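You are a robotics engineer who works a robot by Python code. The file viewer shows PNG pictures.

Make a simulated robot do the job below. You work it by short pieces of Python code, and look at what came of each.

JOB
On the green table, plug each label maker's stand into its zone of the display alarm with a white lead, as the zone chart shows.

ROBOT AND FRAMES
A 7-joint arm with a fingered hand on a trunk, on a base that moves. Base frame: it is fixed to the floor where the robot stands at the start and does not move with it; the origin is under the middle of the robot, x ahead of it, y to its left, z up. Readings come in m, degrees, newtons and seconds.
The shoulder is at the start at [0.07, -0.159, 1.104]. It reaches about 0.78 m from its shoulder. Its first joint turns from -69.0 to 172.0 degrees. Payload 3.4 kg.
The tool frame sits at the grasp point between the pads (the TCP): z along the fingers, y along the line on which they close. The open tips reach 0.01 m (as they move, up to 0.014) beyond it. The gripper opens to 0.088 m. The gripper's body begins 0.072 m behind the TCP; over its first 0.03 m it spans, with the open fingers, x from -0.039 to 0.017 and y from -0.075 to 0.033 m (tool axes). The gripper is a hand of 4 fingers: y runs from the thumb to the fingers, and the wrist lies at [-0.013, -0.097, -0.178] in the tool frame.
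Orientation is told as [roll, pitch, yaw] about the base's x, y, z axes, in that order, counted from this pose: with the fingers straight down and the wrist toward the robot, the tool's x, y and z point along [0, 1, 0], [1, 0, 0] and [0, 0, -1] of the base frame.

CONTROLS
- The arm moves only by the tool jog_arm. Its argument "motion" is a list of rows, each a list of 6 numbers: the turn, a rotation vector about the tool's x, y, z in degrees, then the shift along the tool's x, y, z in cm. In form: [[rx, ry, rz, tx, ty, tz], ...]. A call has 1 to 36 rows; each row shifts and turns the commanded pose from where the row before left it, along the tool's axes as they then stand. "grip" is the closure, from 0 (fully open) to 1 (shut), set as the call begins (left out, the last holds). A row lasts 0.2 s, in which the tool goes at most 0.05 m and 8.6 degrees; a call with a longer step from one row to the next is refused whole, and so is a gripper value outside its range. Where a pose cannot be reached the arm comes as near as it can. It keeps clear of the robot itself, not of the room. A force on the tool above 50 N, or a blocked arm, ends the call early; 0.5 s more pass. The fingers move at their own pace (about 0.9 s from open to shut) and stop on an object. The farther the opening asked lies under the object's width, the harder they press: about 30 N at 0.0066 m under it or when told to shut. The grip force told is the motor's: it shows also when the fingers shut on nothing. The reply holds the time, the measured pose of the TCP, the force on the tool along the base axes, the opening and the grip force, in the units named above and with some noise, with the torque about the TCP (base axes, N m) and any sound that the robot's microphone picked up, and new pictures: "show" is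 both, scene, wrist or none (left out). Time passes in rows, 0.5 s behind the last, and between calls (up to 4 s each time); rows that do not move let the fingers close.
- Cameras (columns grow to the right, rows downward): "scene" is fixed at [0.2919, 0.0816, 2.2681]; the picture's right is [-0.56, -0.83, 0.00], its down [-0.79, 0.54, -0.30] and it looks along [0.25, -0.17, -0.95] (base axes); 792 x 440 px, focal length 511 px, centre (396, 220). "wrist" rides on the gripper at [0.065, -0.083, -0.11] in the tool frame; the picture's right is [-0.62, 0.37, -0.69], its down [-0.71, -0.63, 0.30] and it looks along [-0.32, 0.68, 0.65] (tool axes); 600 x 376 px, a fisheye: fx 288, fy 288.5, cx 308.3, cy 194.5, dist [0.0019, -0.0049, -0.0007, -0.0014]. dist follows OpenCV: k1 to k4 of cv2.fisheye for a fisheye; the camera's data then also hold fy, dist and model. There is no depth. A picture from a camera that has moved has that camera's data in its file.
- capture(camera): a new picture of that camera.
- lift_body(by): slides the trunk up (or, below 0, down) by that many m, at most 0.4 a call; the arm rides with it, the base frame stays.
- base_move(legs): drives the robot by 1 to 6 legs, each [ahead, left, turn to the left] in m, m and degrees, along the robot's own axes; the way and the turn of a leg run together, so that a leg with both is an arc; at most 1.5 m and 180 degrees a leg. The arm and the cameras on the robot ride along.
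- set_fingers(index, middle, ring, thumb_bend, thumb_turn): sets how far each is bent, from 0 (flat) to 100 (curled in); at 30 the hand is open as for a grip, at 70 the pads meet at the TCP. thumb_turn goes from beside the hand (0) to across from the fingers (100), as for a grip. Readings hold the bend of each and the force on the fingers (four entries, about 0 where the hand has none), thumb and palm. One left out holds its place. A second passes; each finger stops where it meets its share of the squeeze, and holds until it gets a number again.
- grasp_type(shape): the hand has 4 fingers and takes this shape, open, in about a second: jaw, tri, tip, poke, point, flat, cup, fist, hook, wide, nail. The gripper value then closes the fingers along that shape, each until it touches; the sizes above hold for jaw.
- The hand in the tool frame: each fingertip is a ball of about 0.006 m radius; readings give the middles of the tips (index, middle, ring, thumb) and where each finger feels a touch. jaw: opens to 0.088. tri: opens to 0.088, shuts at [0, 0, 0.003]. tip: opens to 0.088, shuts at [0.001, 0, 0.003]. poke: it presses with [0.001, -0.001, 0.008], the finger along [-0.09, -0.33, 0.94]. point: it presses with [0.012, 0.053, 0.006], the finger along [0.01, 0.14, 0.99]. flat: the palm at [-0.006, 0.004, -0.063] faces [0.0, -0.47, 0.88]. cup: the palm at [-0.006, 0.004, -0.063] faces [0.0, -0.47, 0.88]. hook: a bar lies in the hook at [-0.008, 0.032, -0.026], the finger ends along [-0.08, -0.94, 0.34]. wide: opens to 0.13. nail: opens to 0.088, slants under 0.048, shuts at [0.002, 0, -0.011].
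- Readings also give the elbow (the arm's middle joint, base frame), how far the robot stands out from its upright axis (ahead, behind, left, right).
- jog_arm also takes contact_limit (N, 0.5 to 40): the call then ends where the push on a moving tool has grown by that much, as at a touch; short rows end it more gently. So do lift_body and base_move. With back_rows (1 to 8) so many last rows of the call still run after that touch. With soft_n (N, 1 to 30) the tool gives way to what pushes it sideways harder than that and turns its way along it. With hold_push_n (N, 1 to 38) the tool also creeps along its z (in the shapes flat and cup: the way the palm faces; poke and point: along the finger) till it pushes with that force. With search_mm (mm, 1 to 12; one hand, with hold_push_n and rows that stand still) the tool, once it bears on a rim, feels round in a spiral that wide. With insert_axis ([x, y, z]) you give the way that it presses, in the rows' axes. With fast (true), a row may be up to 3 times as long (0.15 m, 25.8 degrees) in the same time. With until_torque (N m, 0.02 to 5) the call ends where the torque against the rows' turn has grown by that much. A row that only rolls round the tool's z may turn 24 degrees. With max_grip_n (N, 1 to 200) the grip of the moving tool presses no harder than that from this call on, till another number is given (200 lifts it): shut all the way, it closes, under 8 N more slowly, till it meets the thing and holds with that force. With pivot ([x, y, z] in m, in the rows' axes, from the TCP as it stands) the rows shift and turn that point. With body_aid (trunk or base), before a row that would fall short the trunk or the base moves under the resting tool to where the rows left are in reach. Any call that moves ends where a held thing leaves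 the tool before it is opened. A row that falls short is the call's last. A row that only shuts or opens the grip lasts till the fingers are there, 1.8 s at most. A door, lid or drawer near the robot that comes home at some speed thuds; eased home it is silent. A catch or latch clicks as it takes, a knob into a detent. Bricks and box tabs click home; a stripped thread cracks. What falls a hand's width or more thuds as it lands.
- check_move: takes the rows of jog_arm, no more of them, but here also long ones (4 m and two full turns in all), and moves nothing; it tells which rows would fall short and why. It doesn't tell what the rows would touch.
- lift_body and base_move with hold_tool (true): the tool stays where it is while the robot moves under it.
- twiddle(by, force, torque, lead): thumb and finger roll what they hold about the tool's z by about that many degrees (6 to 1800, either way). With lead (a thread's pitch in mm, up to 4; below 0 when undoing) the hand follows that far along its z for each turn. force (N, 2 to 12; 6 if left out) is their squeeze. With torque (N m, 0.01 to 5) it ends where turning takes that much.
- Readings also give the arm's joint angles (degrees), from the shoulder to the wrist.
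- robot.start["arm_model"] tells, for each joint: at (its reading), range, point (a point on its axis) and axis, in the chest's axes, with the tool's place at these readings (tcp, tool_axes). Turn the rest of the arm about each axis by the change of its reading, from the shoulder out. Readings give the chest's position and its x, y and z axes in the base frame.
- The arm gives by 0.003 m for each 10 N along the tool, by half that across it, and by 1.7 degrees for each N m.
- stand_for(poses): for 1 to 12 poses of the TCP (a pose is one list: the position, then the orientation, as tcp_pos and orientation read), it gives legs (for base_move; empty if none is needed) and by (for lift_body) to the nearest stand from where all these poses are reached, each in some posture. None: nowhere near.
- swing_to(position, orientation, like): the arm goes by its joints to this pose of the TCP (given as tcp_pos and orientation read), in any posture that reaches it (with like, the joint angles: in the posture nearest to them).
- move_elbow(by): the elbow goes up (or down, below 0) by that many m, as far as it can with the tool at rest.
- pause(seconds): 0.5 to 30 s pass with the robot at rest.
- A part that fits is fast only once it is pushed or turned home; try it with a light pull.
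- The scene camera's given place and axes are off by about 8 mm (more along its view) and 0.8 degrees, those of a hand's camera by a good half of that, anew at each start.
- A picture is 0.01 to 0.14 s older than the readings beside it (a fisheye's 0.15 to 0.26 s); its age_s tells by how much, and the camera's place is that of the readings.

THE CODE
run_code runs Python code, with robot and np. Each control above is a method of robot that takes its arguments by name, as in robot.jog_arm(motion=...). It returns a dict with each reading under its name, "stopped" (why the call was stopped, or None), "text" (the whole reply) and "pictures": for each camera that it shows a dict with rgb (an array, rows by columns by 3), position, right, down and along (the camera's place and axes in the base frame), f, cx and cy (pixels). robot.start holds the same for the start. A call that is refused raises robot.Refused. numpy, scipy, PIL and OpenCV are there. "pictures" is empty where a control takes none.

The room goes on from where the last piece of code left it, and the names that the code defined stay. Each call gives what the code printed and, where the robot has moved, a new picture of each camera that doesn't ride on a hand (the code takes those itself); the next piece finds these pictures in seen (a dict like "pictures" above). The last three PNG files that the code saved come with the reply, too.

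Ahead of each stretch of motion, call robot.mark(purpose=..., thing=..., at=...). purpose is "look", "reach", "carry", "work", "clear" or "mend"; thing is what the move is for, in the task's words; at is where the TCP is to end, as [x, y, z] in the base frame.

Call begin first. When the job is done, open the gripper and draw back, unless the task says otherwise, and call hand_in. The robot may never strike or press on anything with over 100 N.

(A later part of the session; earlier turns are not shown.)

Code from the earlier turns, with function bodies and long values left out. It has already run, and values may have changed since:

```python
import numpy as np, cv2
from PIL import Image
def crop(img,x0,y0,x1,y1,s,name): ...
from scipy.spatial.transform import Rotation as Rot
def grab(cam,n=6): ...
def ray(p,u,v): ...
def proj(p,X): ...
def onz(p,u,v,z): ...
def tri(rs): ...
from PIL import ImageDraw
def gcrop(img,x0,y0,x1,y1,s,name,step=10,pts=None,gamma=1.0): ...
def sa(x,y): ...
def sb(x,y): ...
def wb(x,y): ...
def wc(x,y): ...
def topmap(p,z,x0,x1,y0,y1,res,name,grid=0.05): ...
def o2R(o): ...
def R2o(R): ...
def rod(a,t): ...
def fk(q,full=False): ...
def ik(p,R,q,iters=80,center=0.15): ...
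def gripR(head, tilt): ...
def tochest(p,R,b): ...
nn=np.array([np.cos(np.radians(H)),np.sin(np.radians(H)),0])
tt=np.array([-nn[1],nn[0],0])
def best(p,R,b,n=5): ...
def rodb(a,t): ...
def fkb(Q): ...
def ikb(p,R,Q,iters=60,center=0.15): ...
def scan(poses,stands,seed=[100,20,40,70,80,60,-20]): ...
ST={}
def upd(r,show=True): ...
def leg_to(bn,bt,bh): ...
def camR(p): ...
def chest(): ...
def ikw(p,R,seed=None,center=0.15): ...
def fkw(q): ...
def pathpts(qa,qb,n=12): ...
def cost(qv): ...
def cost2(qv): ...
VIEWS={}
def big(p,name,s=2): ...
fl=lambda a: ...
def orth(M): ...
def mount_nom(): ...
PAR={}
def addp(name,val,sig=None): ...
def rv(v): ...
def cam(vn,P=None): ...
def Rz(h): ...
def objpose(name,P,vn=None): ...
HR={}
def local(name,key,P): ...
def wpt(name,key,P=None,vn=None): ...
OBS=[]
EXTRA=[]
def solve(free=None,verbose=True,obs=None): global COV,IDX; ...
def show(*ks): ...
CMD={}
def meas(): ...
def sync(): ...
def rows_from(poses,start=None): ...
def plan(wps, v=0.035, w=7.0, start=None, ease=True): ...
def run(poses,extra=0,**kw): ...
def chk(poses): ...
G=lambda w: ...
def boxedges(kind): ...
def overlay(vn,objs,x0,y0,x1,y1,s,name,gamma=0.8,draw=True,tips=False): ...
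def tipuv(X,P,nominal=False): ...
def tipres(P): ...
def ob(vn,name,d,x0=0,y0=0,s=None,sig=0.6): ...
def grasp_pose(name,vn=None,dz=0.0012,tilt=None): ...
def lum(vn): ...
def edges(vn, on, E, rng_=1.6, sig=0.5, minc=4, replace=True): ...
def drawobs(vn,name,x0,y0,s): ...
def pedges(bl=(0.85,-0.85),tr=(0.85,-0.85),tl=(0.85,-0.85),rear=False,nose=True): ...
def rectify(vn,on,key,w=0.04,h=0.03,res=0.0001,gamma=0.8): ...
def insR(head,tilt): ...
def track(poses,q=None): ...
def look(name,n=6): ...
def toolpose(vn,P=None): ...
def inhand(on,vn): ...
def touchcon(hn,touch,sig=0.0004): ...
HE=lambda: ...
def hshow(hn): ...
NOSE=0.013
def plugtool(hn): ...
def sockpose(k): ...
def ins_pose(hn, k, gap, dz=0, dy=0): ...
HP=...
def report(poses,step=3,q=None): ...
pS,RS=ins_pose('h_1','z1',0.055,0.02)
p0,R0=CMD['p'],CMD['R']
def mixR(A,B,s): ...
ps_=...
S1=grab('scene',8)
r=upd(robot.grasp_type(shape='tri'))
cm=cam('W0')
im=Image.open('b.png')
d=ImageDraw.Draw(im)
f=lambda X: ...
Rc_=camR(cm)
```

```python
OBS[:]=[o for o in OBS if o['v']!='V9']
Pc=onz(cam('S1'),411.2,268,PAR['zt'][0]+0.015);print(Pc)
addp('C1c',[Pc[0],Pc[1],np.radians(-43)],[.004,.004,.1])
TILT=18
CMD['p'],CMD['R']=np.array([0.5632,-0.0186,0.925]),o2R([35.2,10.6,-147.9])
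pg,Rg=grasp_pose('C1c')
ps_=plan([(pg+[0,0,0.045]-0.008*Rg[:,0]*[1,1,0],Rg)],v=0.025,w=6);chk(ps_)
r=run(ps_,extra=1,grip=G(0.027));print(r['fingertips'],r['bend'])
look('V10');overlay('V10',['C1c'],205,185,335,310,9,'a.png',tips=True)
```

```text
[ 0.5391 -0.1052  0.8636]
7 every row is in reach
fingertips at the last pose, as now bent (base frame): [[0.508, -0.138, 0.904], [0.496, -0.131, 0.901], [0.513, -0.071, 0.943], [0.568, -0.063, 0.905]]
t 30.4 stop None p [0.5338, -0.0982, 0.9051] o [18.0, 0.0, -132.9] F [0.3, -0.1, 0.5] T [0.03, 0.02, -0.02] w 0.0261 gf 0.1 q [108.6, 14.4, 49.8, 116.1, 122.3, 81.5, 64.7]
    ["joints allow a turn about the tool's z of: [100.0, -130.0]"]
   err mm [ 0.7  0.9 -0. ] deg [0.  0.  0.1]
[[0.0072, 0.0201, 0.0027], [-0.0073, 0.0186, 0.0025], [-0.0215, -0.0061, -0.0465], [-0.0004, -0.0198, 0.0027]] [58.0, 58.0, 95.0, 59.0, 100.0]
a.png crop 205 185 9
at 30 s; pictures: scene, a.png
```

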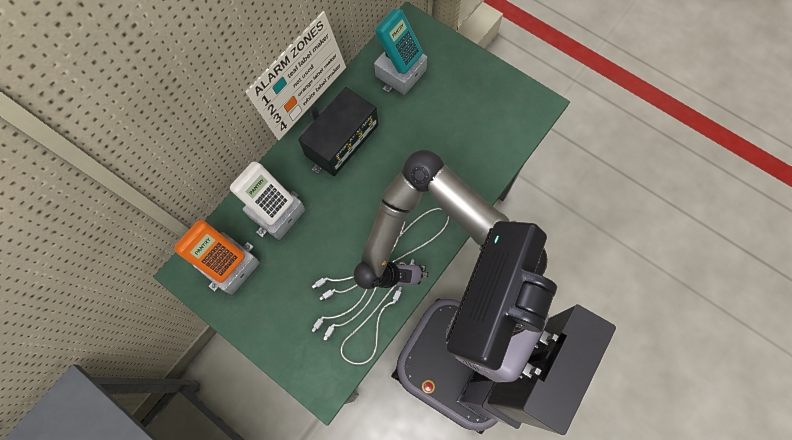

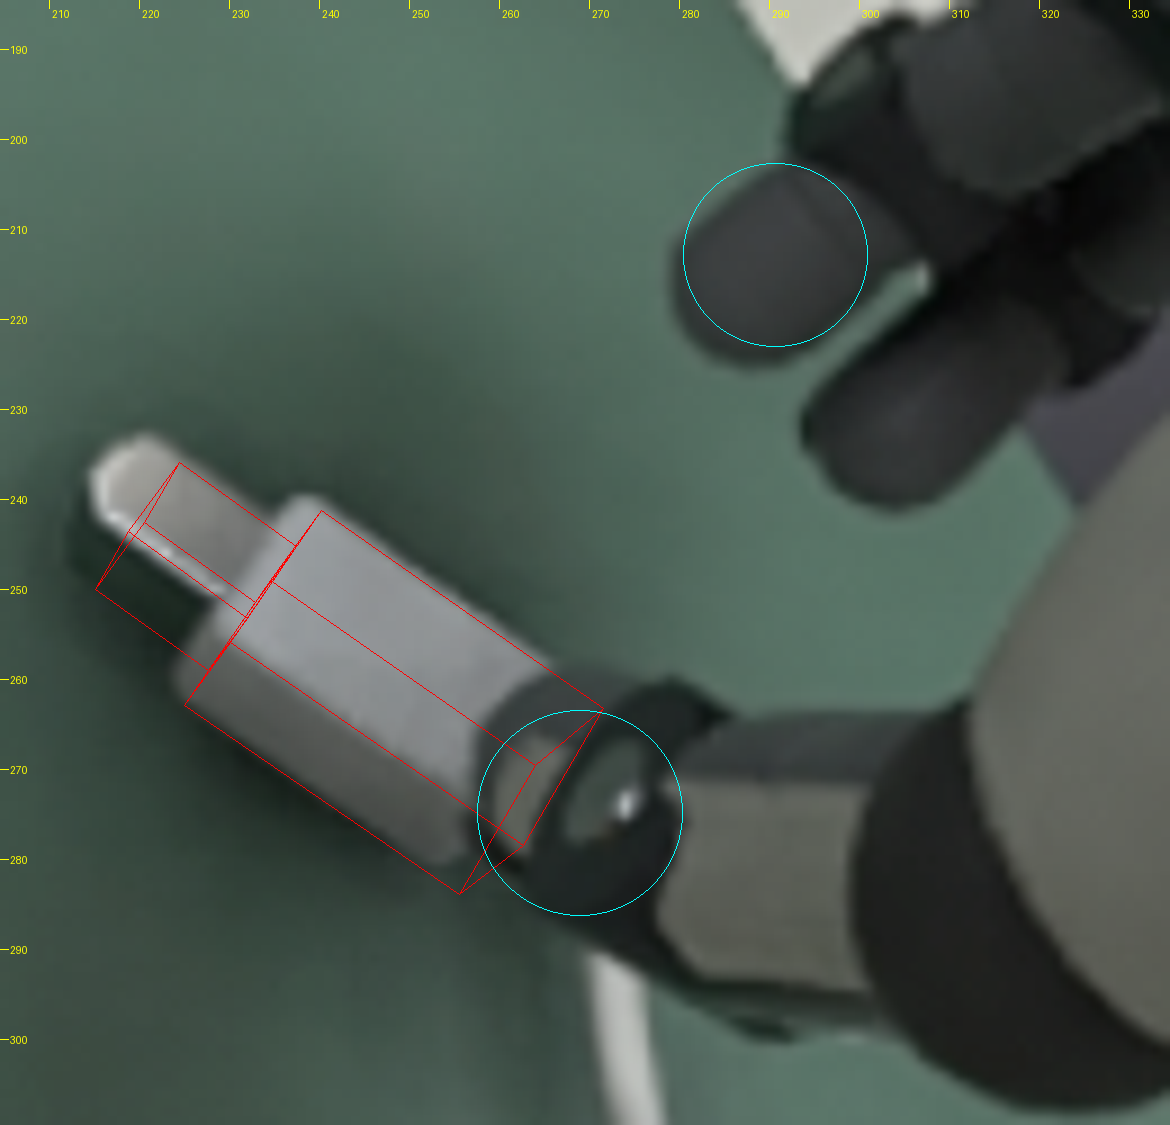

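```python
ob('V10','C1c',dict(FRT=(300,483),FLT=(212,625),FLB=(165,682),RLB=(445,875)),205,185,9,1.0)
solve(['C1c','v_V10'],verbose=False)
for it in range(2):
    edges('V10','C1c',pedges(tr=(.8,-.6),tl=(.85,-.6),bl=(.85,-.8)));solve(['C1c','v_V10'],verbose=it==1)
show('C1c')
TILT=20
def grasp_pose(name,back=0.002,h=0.0125,tilt=None):
    c1,R1=objpose(name,PAR);Rg=gripR(np.degrees(PAR[name][2]),TILT if tilt is None else tilt)
    p=c1-back*R1[:,0]-Rg@[0,0,0.0035];p[2]=PAR['zt'][0]+h
    return p,Rg
def descend(name):
    pg,Rg=grasp_pose(name);print(pg)
    ps_=plan([(pg+[0,0,0.016]-0.001*Rg[:,0]*[1,1,0],Rg),(pg+[0,0,0.003],Rg)],v=0.008,ease=False)+[(pg+[0,0,z],Rg) for z in(0.0015,0)]
    r=run(ps_,extra=1,contact_limit=3);print(r['finger forces'],r['fingertips']);return r
r=descend('C1c')
look('V11');overlay('V11',['C1c'],225,180,335,290,10,'a.png',tips=True)
```

```text
V10/C1c:0.5
C1c [ 0.5404 -0.1069 -0.7462] +- [0.0005 0.0005 0.009 ] deg -42.8
[ 0.538  -0.1047  0.8611]
t 32.8 stop None p [0.5383, -0.1055, 0.8636] o [19.9, 0.1, -133.0] F [-0.2, 0.7, 1.2] T [-0.01, 0.04, 0.01] w 0.0265 gf 0.0 q [103.3, 11.5, 45.4, 112.4, 117.7, 78.1, 65.5]
    ['touch: [-, [-0.0101, 0.0174, 0.0098], -, -]', "joints allow a turn about the tool's z of: [90.0, -150.0]"]
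   err mm [ 0.3 -0.8  2.5] deg [ 0.14  0.01 -0.24]
[0.0, 1.5, 0.0, 0.1, 0.0, 0.0] [[0.0072, 0.0201, 0.0027], [-0.0073, 0.0186, 0.0025], [-0.0215, -0.0061, -0.0465], [-0.0004, -0.0198, 0.0027]]
a.png crop 225 180 10
at 33 s; pictures: scene, a.png
```

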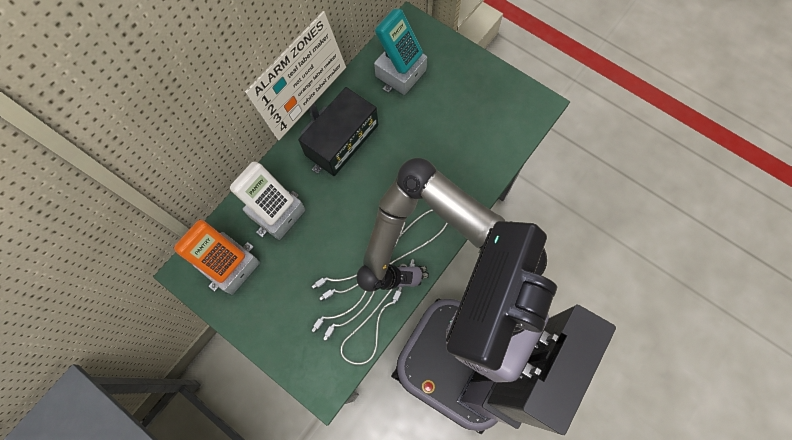

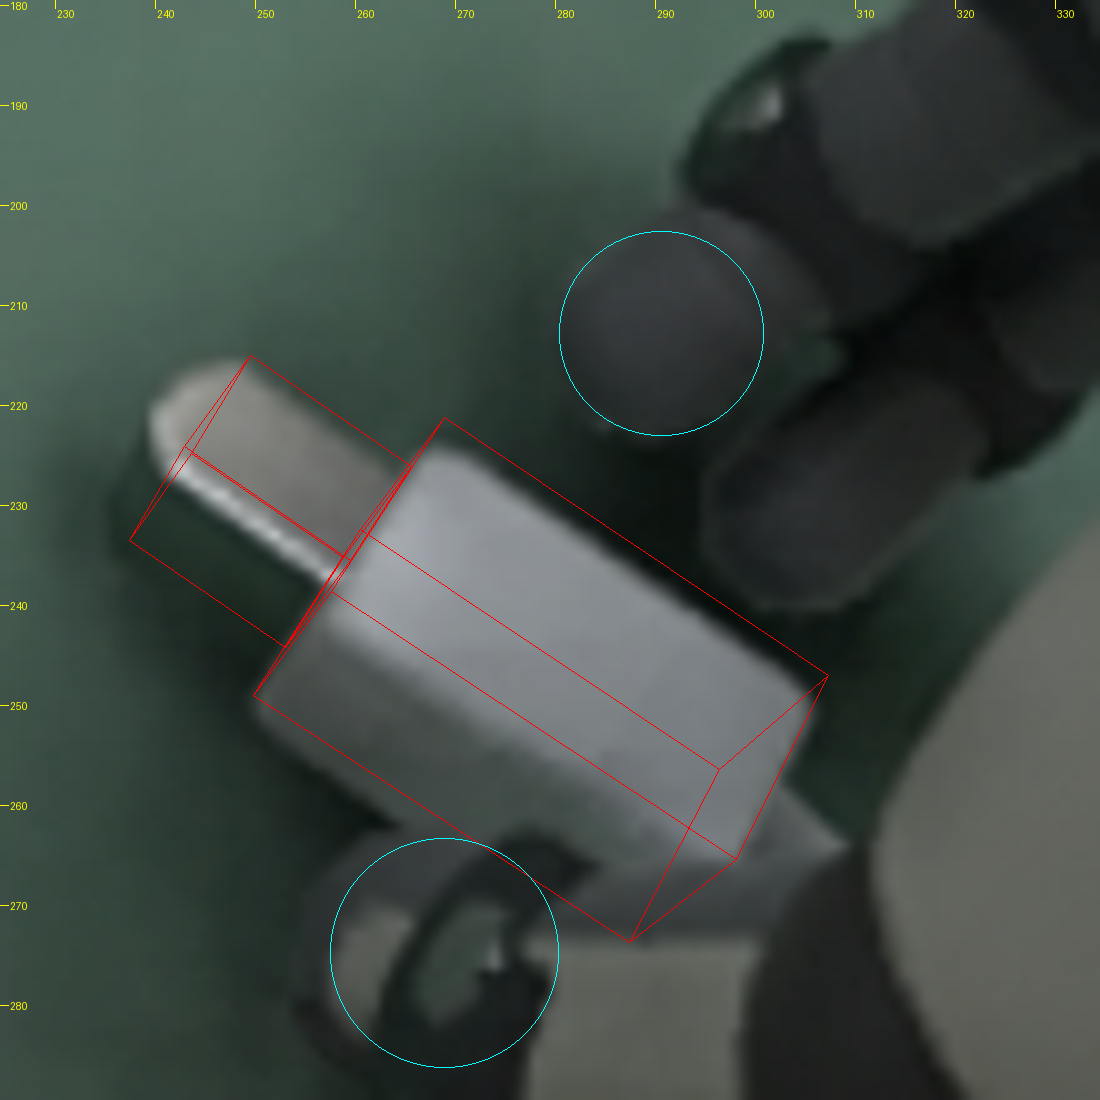

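```python
ob('V11','C1c',dict(FRT=(428,438),FLT=(322,625),FLB=(248,708),RRT=(825,700)),225,180,10,1.0)
solve(['C1c','v_V10','v_V11'],verbose=False)
for it in range(2):
    edges('V11','C1c',pedges(tr=(.8,-.8),tl=(.85,-.2),bl=(.85,.3),rear=.3));solve(['C1c','v_V10','v_V11'],verbose=it==1)
p,R=inhand('C1c','V11');print(p,'pinch in plug',R.T@([0,0,0.0035]-p),np.degrees(Rot.from_matrix(gripR(0,20)@R).as_rotvec()),PAR['v_V11'])
r=run([(CMD['p']+[0,0,0.0006],CMD['R'])],extra=5,grip=1.0,max_grip_n=20)
print(r['finger forces'],r['fingertips'])
look('V12')
HR['h_2']=gripR(0,20).T.copy();addp('h_2',np.r_[p,Rot.from_matrix(R@HR['h_2'].T).as_rotvec()],[.005]*3+[.2]*3)
overlay('V12',['h_2'],225,180,335,290,10,'a.png',tips=True)
```

```text
V10/C1c:0.5 V11/C1c:0.7
[-0.0001 -0.0019  0.0075] pinch in plug [-0.0013 -0.0019  0.0038] [-0.0873 -0.1159 -0.2631] [-0.0003 -0.0005  0.0003  0.0002  0.0003  0.0003]
t 35.0 stop None p [0.5384, -0.1055, 0.8638] o [19.9, 0.1, -133.0] F [0.6, -0.7, 0.9] T [-0.02, 0.01, -0.02] w 0.0087 gf 14.0 q [103.3, 11.5, 45.4, 112.4, 117.7, 78.1, 65.5]
    ['mean force: [0.35, -0.04, 0.95]', 'touch: [[0.0066, 0.0079, 0.0028], [-0.0073, 0.0069, 0.0045], -, [0.0, -0.0072, 0.0037]]', "joints allow a turn about the tool's z of: [90.0, -150.0]"]
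   err mm [ 0.4 -0.8  2.1] deg [ 0.14  0.01 -0.24]
[6.7, 7.9, 0.0, 0.0, 14.0, 0.0] [[0.0069, 0.0115, 0.003], [-0.0069, 0.011, 0.0033], [-0.0211, -0.0057, -0.0543], [0.0005, -0.0096, 0.0019]]
a.png crop 225 180 10
at 35 s; pictures: scene, a.png
```

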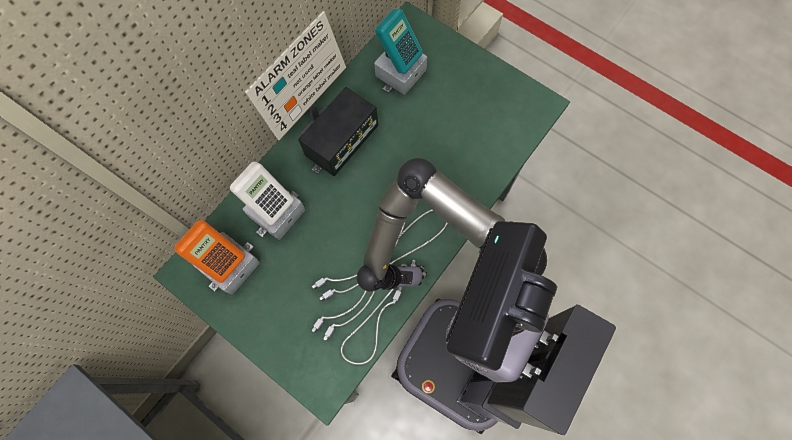

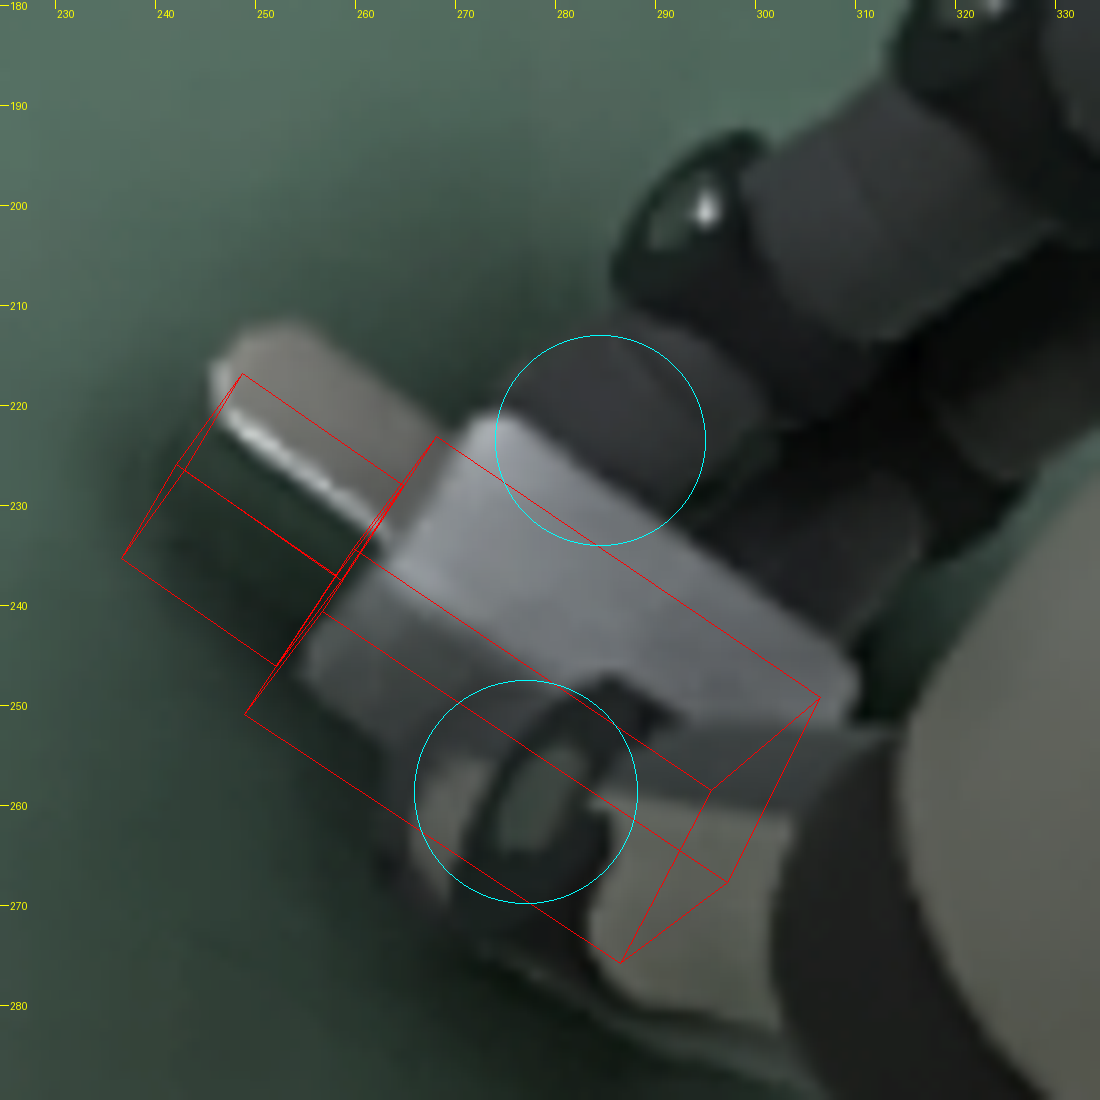

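```python
def tabletouch(vn,pt):
    def f(P):
        p,R=toolpose(vn,P);return np.array([((p+R@np.array(pt))[2]-P['zt'][0]+0.0001)/0.0003])
    EXTRA[:]=[e for e in EXTRA if e[0]!='tt'+vn]+[('tt'+vn,f,['zt','v_'+vn])]
tabletouch('V5',[-0.006,-0.0202,0.0101]);tabletouch('V11',[-0.0101,0.0174,0.0098])
def touch3(hn,touch,sig=0.0004):
    ti,tm,th=[np.array(touch[i]) for i in(0,1,3)]
    def f(P):
        a=P[hn];R=rv(a[3:])@HR[hn];A,B,C=[R.T@(t-a[:3]) for t in(ti,tm,th)]
        return np.array([((A[1]+B[1])/2+C[1])/2/sig,(A[1]-B[1])/0.0006])
    EXTRA[:]=[e for e in EXTRA if e[0]!='t'+hn]+[('t'+hn,f,[hn])]
touch3('h_2',ST['touch'])
ob('V12','h_2',dict(FRT=(488,400),FLT=(385,580),FLB=(298,678),RRT=(872,668)),225,180,10,1.0)
solve(['h_2'],verbose=False)
HE=lambda:pedges(tr=(.8,-.8),tl=(.85,.55),bl=(.85,.65),rear=-0.3)
for it in range(3):
    edges('V12','h_2',HE());solve(['h_2'],verbose=False)
solve();show('mount','zt','plug','tipoff')
def hshow(hn,touch=None):
    touch=ST['touch'] if touch is None else touch
    a=PAR[hn];R=rv(a[3:])@HR[hn];print(hn,'pos',a[:3],'rot (roll,pitch,yaw)',np.degrees(HR[hn].T@a[3:]).round(1),'contacts in plug',[(1000*R.T@(np.array(t)-a[:3])).round(1) for t in touch if t is not None])
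hshow('h_2');show('h_2')
for k in PAR:
    if k.startswith('v_'): print(k,(PAR[k]*1000).round(1))
overlay('V12',['h_2'],225,180,335,290,10,'a.png');drawobs('V12','a.png',225,180,10)
```

```text
V3/C2:0.8 V3/C1:0.8 V2/C1:0.5 V2/C2:0.4 V2/B2:1.1 V2/B1:1.0 V2/A2:0.7 V2/A1:1.0 W1/al:0.7 W1/teal:0.5 W1/white:0.4 W0/teal:0.5 W0/al:0.4 S0/teal:0.3 S0/al:0.6 S0/white:0.4 S0/orange:0.7 S0/C1:0.2 S0/C2:0.3 S0/A1:0.6 S0/A2:0.3 S0/B1:0.6 S0/B2:0.0 W0/C1:0.6 W0/C2:0.6 V4/C2:0.5 V4/C1:0.4 V5/C2:0.8 V5/C1:0.6 V7/C1b:0.7 V7/C2:0.4 V8/h_1:0.4 V8/C2:0.5 V10/C1c:0.5 V11/C1c:0.6 V12/h_2:0.6 tips:0.9 th_1:0.3 ttV5:0.5 ttV11:1.1 th_2:0.9
mount [-0.0006 -0.0006 -0.0078  0.0042 -0.0061  0.0025] +- [0.0006 0.0006 0.0007 0.002  0.0019 0.0021] 
zt [0.8497] +- [0.0003] 
plug [0.0259 0.0133 0.0148 0.0109 0.0073 0.0123] +- [0.0001 0.0001 0.0002 0.003  0.0001 0.0002] 
tipoff [0.0004] +- [0.0006] 
h_2 pos [0.0001 0.0001 0.0041] rot (roll,pitch,yaw) [ 1.6 -3.  -0.5] contacts in plug [array([ 6. , -7.6,  3.3]), array([-6.9, -6.9, -2.4]), array([-0.2,  7.3,  0.1])]
h_2 [0.0001 0.0001 0.0041 0.0242 0.0521 0.0174] +- [0.0004 0.0004 0.0007 0.0232 0.0285 0.0195] 
v_V3 [ 1.2  1.1 -0.3  3.  -2.7  2.7]
v_V2 [ 0.1 -0.2 -0.  -0.7  0.   0.2]
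v_W1 [-0.1  0.2 -0.   2.3  0.1  0.6]
v_W0 [-0.  -0.3  0.  -1.4 -1.3 -1.5]
v_V4 [-0.1 -0.6 -0.1 -0.3 -0.   0.6]
v_V5 [-0.5 -0.1  0.9 -0.9  1.1 -1.8]
v_V7 [-0.3 -0.3  0.   0.   0.4  0. ]
v_V8 [-0.5  0.   0.2 -0.5  0.1 -0.6]
v_V9 [0. 0. 0. 0. 0. 0.]
v_V10 [ 0.4  0.6 -0.4  0.7 -0.5 -0.1]
v_V11 [-0.4 -0.6 -0.3  0.2  0.1  0.2]
v_V12 [ 0.  0. -0.  0.  0. -0.]
a.png crop 225 180 10
at 35 s; pictures: a.png
```

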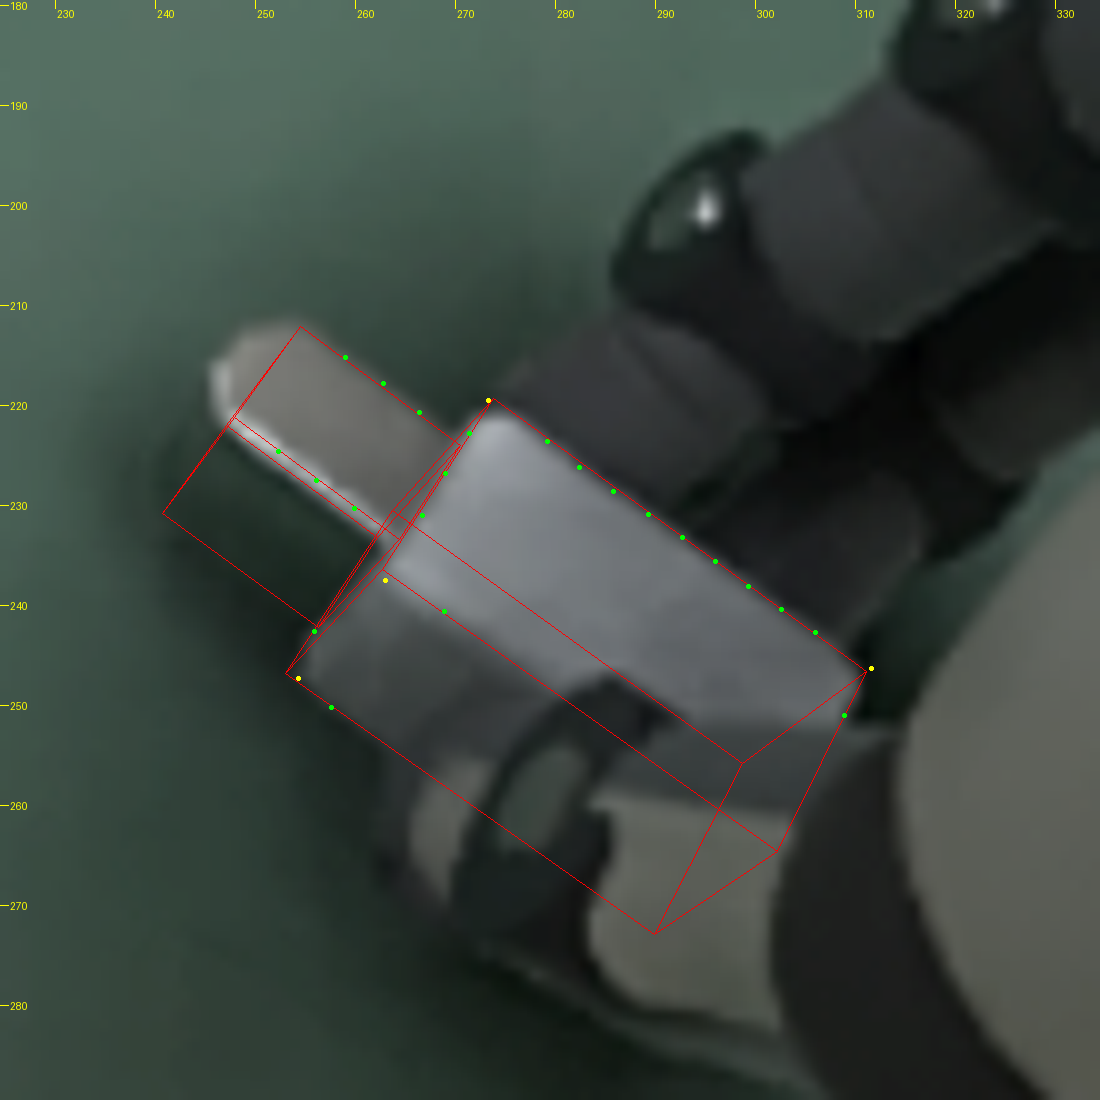

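```python
addp('lift',[0.0005],[.0003])
_op=objpose
def objpose(name,P,vn=None):
    p,R=_op(name,P,vn)
    if name[0] in 'ABC': p=p+[0,0,P['lift'][0]]
    return p,R
def flatcon(hn,vn,sa=0.02,sz=0.0007):
    # the plug lay flat on the table when the grip closed
    def f(P):
        p,R=objpose(hn,P,vn);return np.array([R[2,0]/sa,R[2,1]/(1.5*sa),(p[2]-P['zt'][0]-P['plug'][2]/2-P['lift'][0])/sz])
    EXTRA[:]=[e for e in EXTRA if e[0]!='f'+hn]+[('f'+hn,f,[hn,'zt','plug','lift','v_'+vn])]
flatcon('h_2','V12')
solve([k for k in PAR if k!='lift']);show('mount','zt','plug');hshow('h_2')
pS,RS=ins_pose('h_2','z1',0.05,0.02)
def carry_path(pS,RS,hgt=0.075,v=0.025,w=6):
    p0,R0=CMD['p'],CMD['R']
    return plan([(p0+[0.002,0,0.03],R0),(p0+(pS-p0)*0.35+[0,0,hgt],mixR(R0,RS,0.4)),(p0+(pS-p0)*0.8+[0,0,0.04],mixR(R0,RS,0.85)),(pS,RS)],v=v,w=w)
ps_=carry_path(pS,RS)
report(ps_);chk(ps_)
```

```text
V3/C2:0.8 V3/C1:0.8 V2/C1:0.5 V2/C2:0.4 V2/B2:1.1 V2/B1:1.0 V2/A2:0.7 V2/A1:0.9 W1/al:0.7 W1/teal:0.5 W1/white:0.4 W0/teal:0.5 W0/al:0.3 S0/teal:0.3 S0/al:0.6 S0/white:0.4 S0/orange:0.7 S0/C1:0.2 S0/C2:0.2 S0/A1:0.6 S0/A2:0.2 S0/B1:0.6 S0/B2:0.1 W0/C1:0.5 W0/C2:0.4 V4/C2:0.5 V4/C1:0.4 V5/C2:0.8 V5/C1:0.6 V7/C1b:0.7 V7/C2:0.4 V8/h_1:0.4 V8/C2:0.5 V10/C1c:0.5 V11/C1c:0.6 V12/h_2:0.7 tips:0.9 th_1:0.4 ttV5:0.3 ttV11:1.2 th_2:0.8 fh_2:0.9
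mount [-0.0006 -0.0007 -0.0076  0.0036 -0.0064  0.0024] +- [0.0006 0.0005 0.0006 0.002  0.0019 0.0021] 
zt [0.8498] +- [0.0003] 
plug [0.0258 0.0132 0.0147 0.0108 0.0073 0.0123] +- [0.0001 0.0001 0.0002 0.003  0.0001 0.0002] 
h_2 pos [-0.0003  0.0004  0.0045] rot (roll,pitch,yaw) [ 1.1 -0.9 -1.9] contacts in plug [array([ 6.2, -7.2,  4. ]), array([-6.4, -6.7, -2.1]), array([-0.2,  7.7,  0.7])]
0 [ 0.5382 -0.1047  0.8714] n0.480 t-0.266 hand zmin 0.063 nmax 0.571 [104.  13.  47. 113. 118.  79.  66.] 0.0 elb [ 0.64 -0.18  1.23]
3 [ 0.5548 -0.106   0.917 ] n0.495 t-0.272 hand zmin 0.103 nmax 0.572 [113.  22.  50. 124. 113.  79.  63.] 0.0 elb [ 0.63 -0.23  1.27]
6 [ 0.6048 -0.1115  0.9461] n0.541 t-0.293 hand zmin 0.120 nmax 0.596 [122.  39.  48. 132. 102.  74.  50.] 0.0 elb [ 0.62 -0.32  1.29]
9 [ 0.6572 -0.1172  0.9536] n0.589 t-0.315 hand zmin 0.114 nmax 0.626 [125.  58.  44. 133.  89.  68.  31.] 0.0 elb [ 0.6  -0.41  1.26]
12 [ 0.706  -0.1223  0.9508] n0.634 t-0.334 hand zmin 0.097 nmax 0.658 [122.  74.  45. 128.  85.  57.   6.] 0.0 elb [ 0.56 -0.46  1.22]
15 [ 0.7589 -0.1278  0.9445] n0.682 t-0.356 hand zmin 0.076 nmax 0.700 [113.  78.  48. 114. 102.  41. -29.] 0.0 elb [ 0.55 -0.47  1.2 ]
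18 [ 0.8199 -0.1341  0.9252] n0.738 t-0.381 hand zmin 0.045 nmax 0.757 [ 88.  72.  66.  88. 144.  40. -81.] 0.0 elb [ 0.58 -0.45  1.17]
20 [ 0.8452 -0.1368  0.9103] n0.762 t-0.391 hand zmin 0.026 nmax 0.782 [ 70.  66.  85.  74. 150.  48. -95.] 0.0 elb [ 0.59 -0.43  1.13]
21 every row is in reach
fingertips at the last pose, as now bent (base frame): [[0.853, -0.134, 0.9], [0.839, -0.134, 0.899], [0.824, -0.191, 0.915], [0.845, -0.135, 0.921]]
at 35 s; pictures: scene
```

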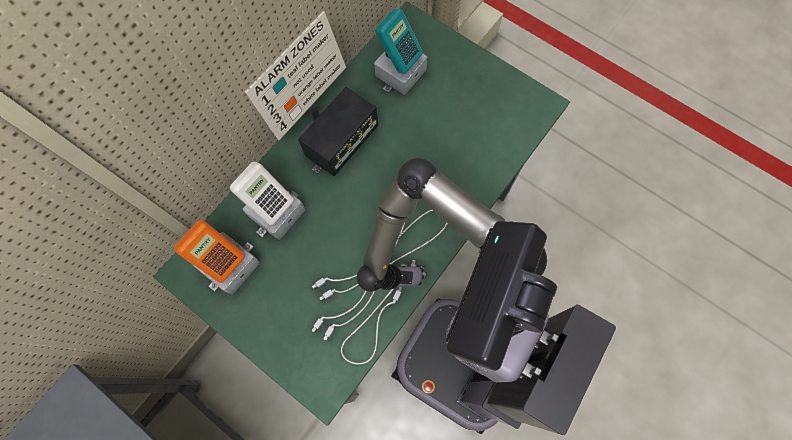

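```python
t=chk(ps_+plan([ins_pose('h_2','z1',0.01),ins_pose('h_2','z1',-0.016)],start=ps_[-1]))
if 'every row' in t:
    robot.mark(purpose='carry',thing='first plug of the white lead to zone 1',at=fl(ins_pose('h_2','z1',-0.012)[0]))
    r=run(ps_,extra=2);print(r['finger forces'],r['fingertips'],r['elbow'],r['chest position'])
    big(look('V13'),'a.png');overlay('V13',['h_2','al'],100,100,340,310,5,'b.png')
```

```text
26 every row is in reach
fingertips at the last pose, as now bent (base frame): [[0.916, -0.114, 0.88], [0.902, -0.114, 0.879], [0.886, -0.17, 0.895], [0.908, -0.115, 0.9]]
t 39.8 stop None p [0.8465, -0.1371, 0.9104] o [72.6, 87.6, -18.5] F [-0.1, -0.1, -0.8] T [0.0, 0.0, 0.01] w 0.0077 gf 14.0 q [81.3, 65.2, 68.1, 73.8, 159.7, 45.8, -99.9]
    ['mean force: [0.63, -0.06, 0.24]', 'touch: [[0.0073, 0.0069, 0.0029], [-0.0051, 0.0068, 0.0029], -, [-0.0002, -0.007, 0.0019]]', "joints allow a turn about the tool's z of: [50.0, -60.0]"]
   err mm [ 1.3 -0.3  0.1] deg [-0.32 -0.17 -0.06]
[6.2, 8.3, 0.0, 0.0, 14.2, 0.0] [[0.008, 0.0108, 0.0027], [-0.0062, 0.011, 0.0038], [-0.0207, -0.0045, -0.0552], [0.0005, -0.0096, 0.0019]] [0.5951, -0.4252, 1.1538] [0.2414, -0.1465, 1.1863]
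b.png crop 100 100 5
at 40 s; pictures: scene, a.png, b.png
```

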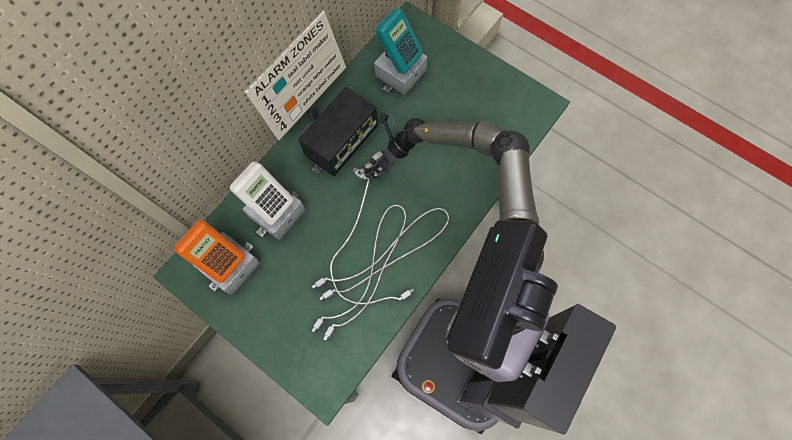

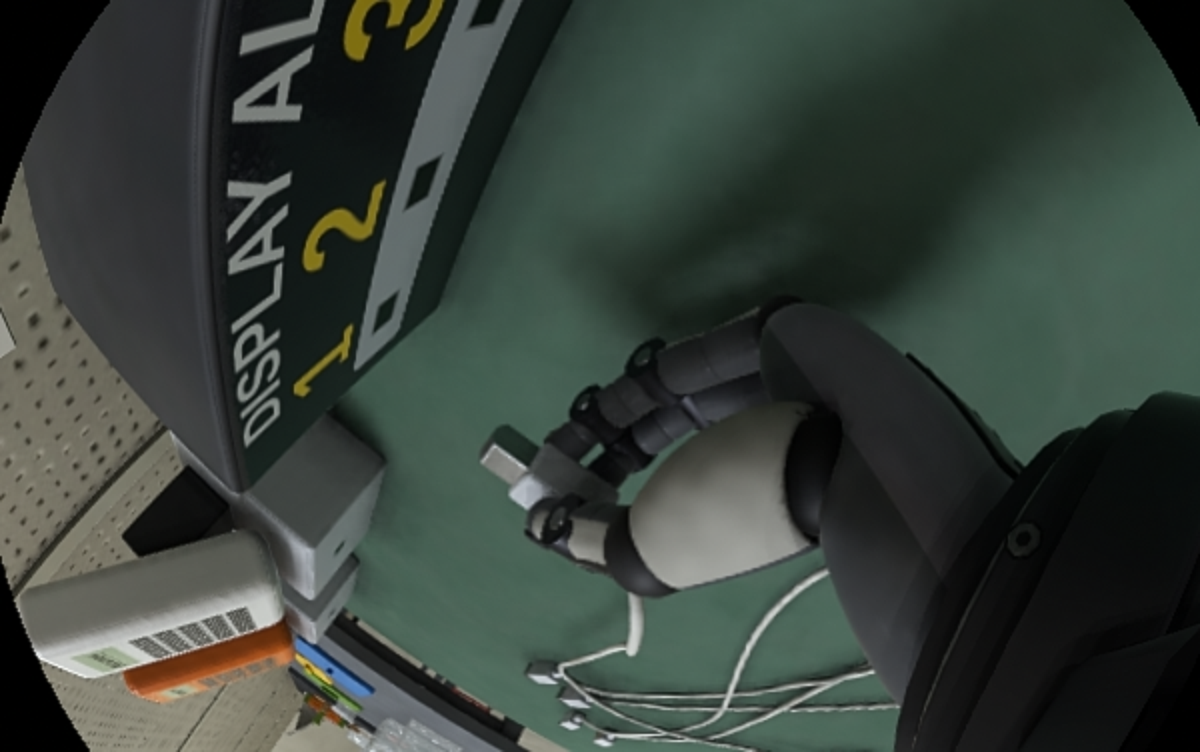

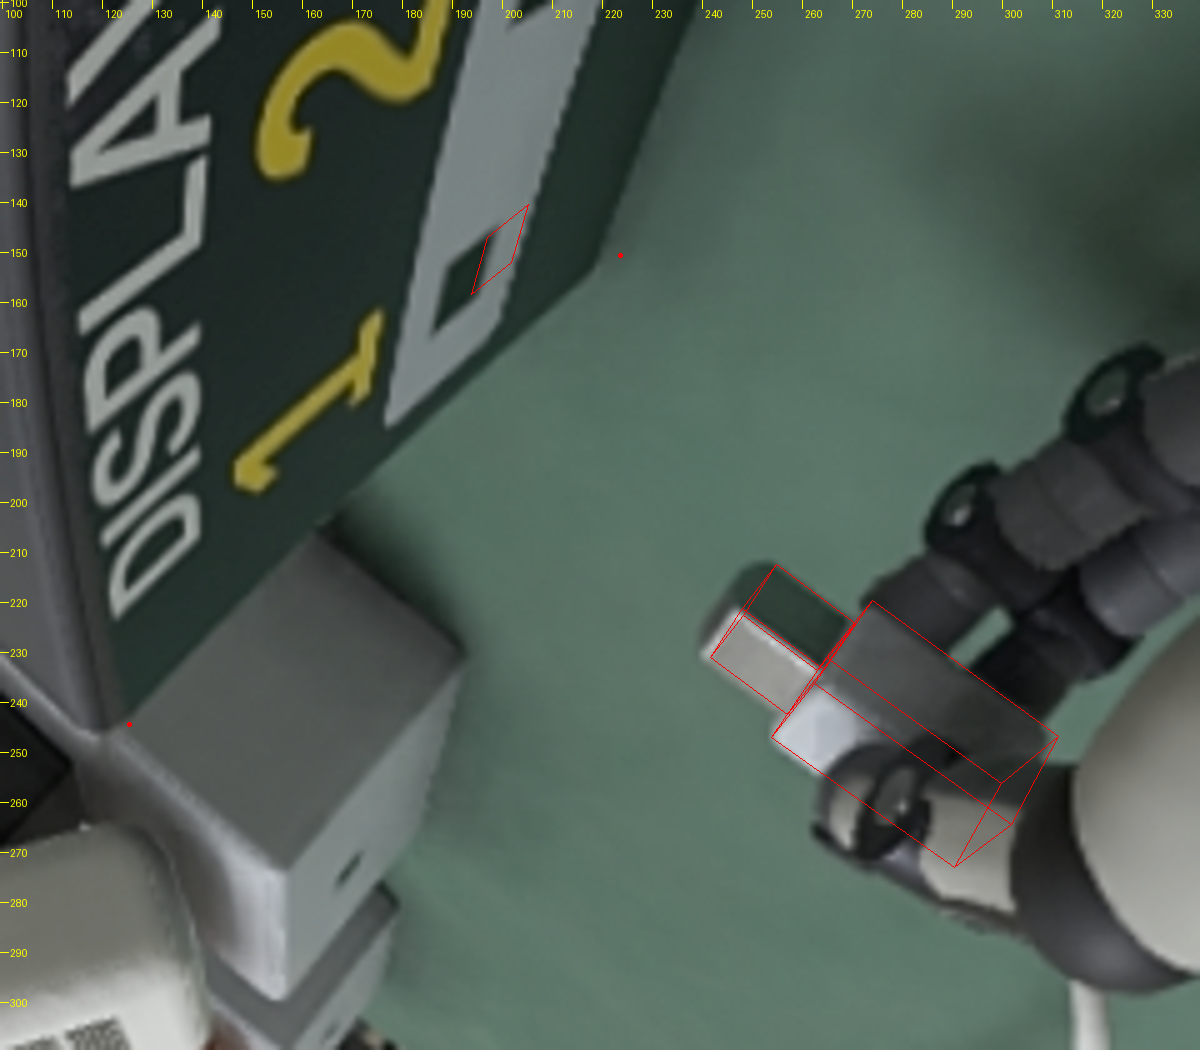

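```python
overlay('V13',['al'],160,0,280,200,6,'a.png',draw=False,gamma=0.7)
overlay('V13',['h_2'],225,195,325,285,11,'b.png',gamma=0.6,draw=False)
VIEWS['S2']=grab('scene',6)
topmap(cam('S2'),0.855,0.3,1.0,-0.45,0.35,0.0008,'c.png')
```

```text
a.png crop 160 0 6
b.png crop 225 195 11
at 40 s; pictures: a.png, b.png, c.png
```

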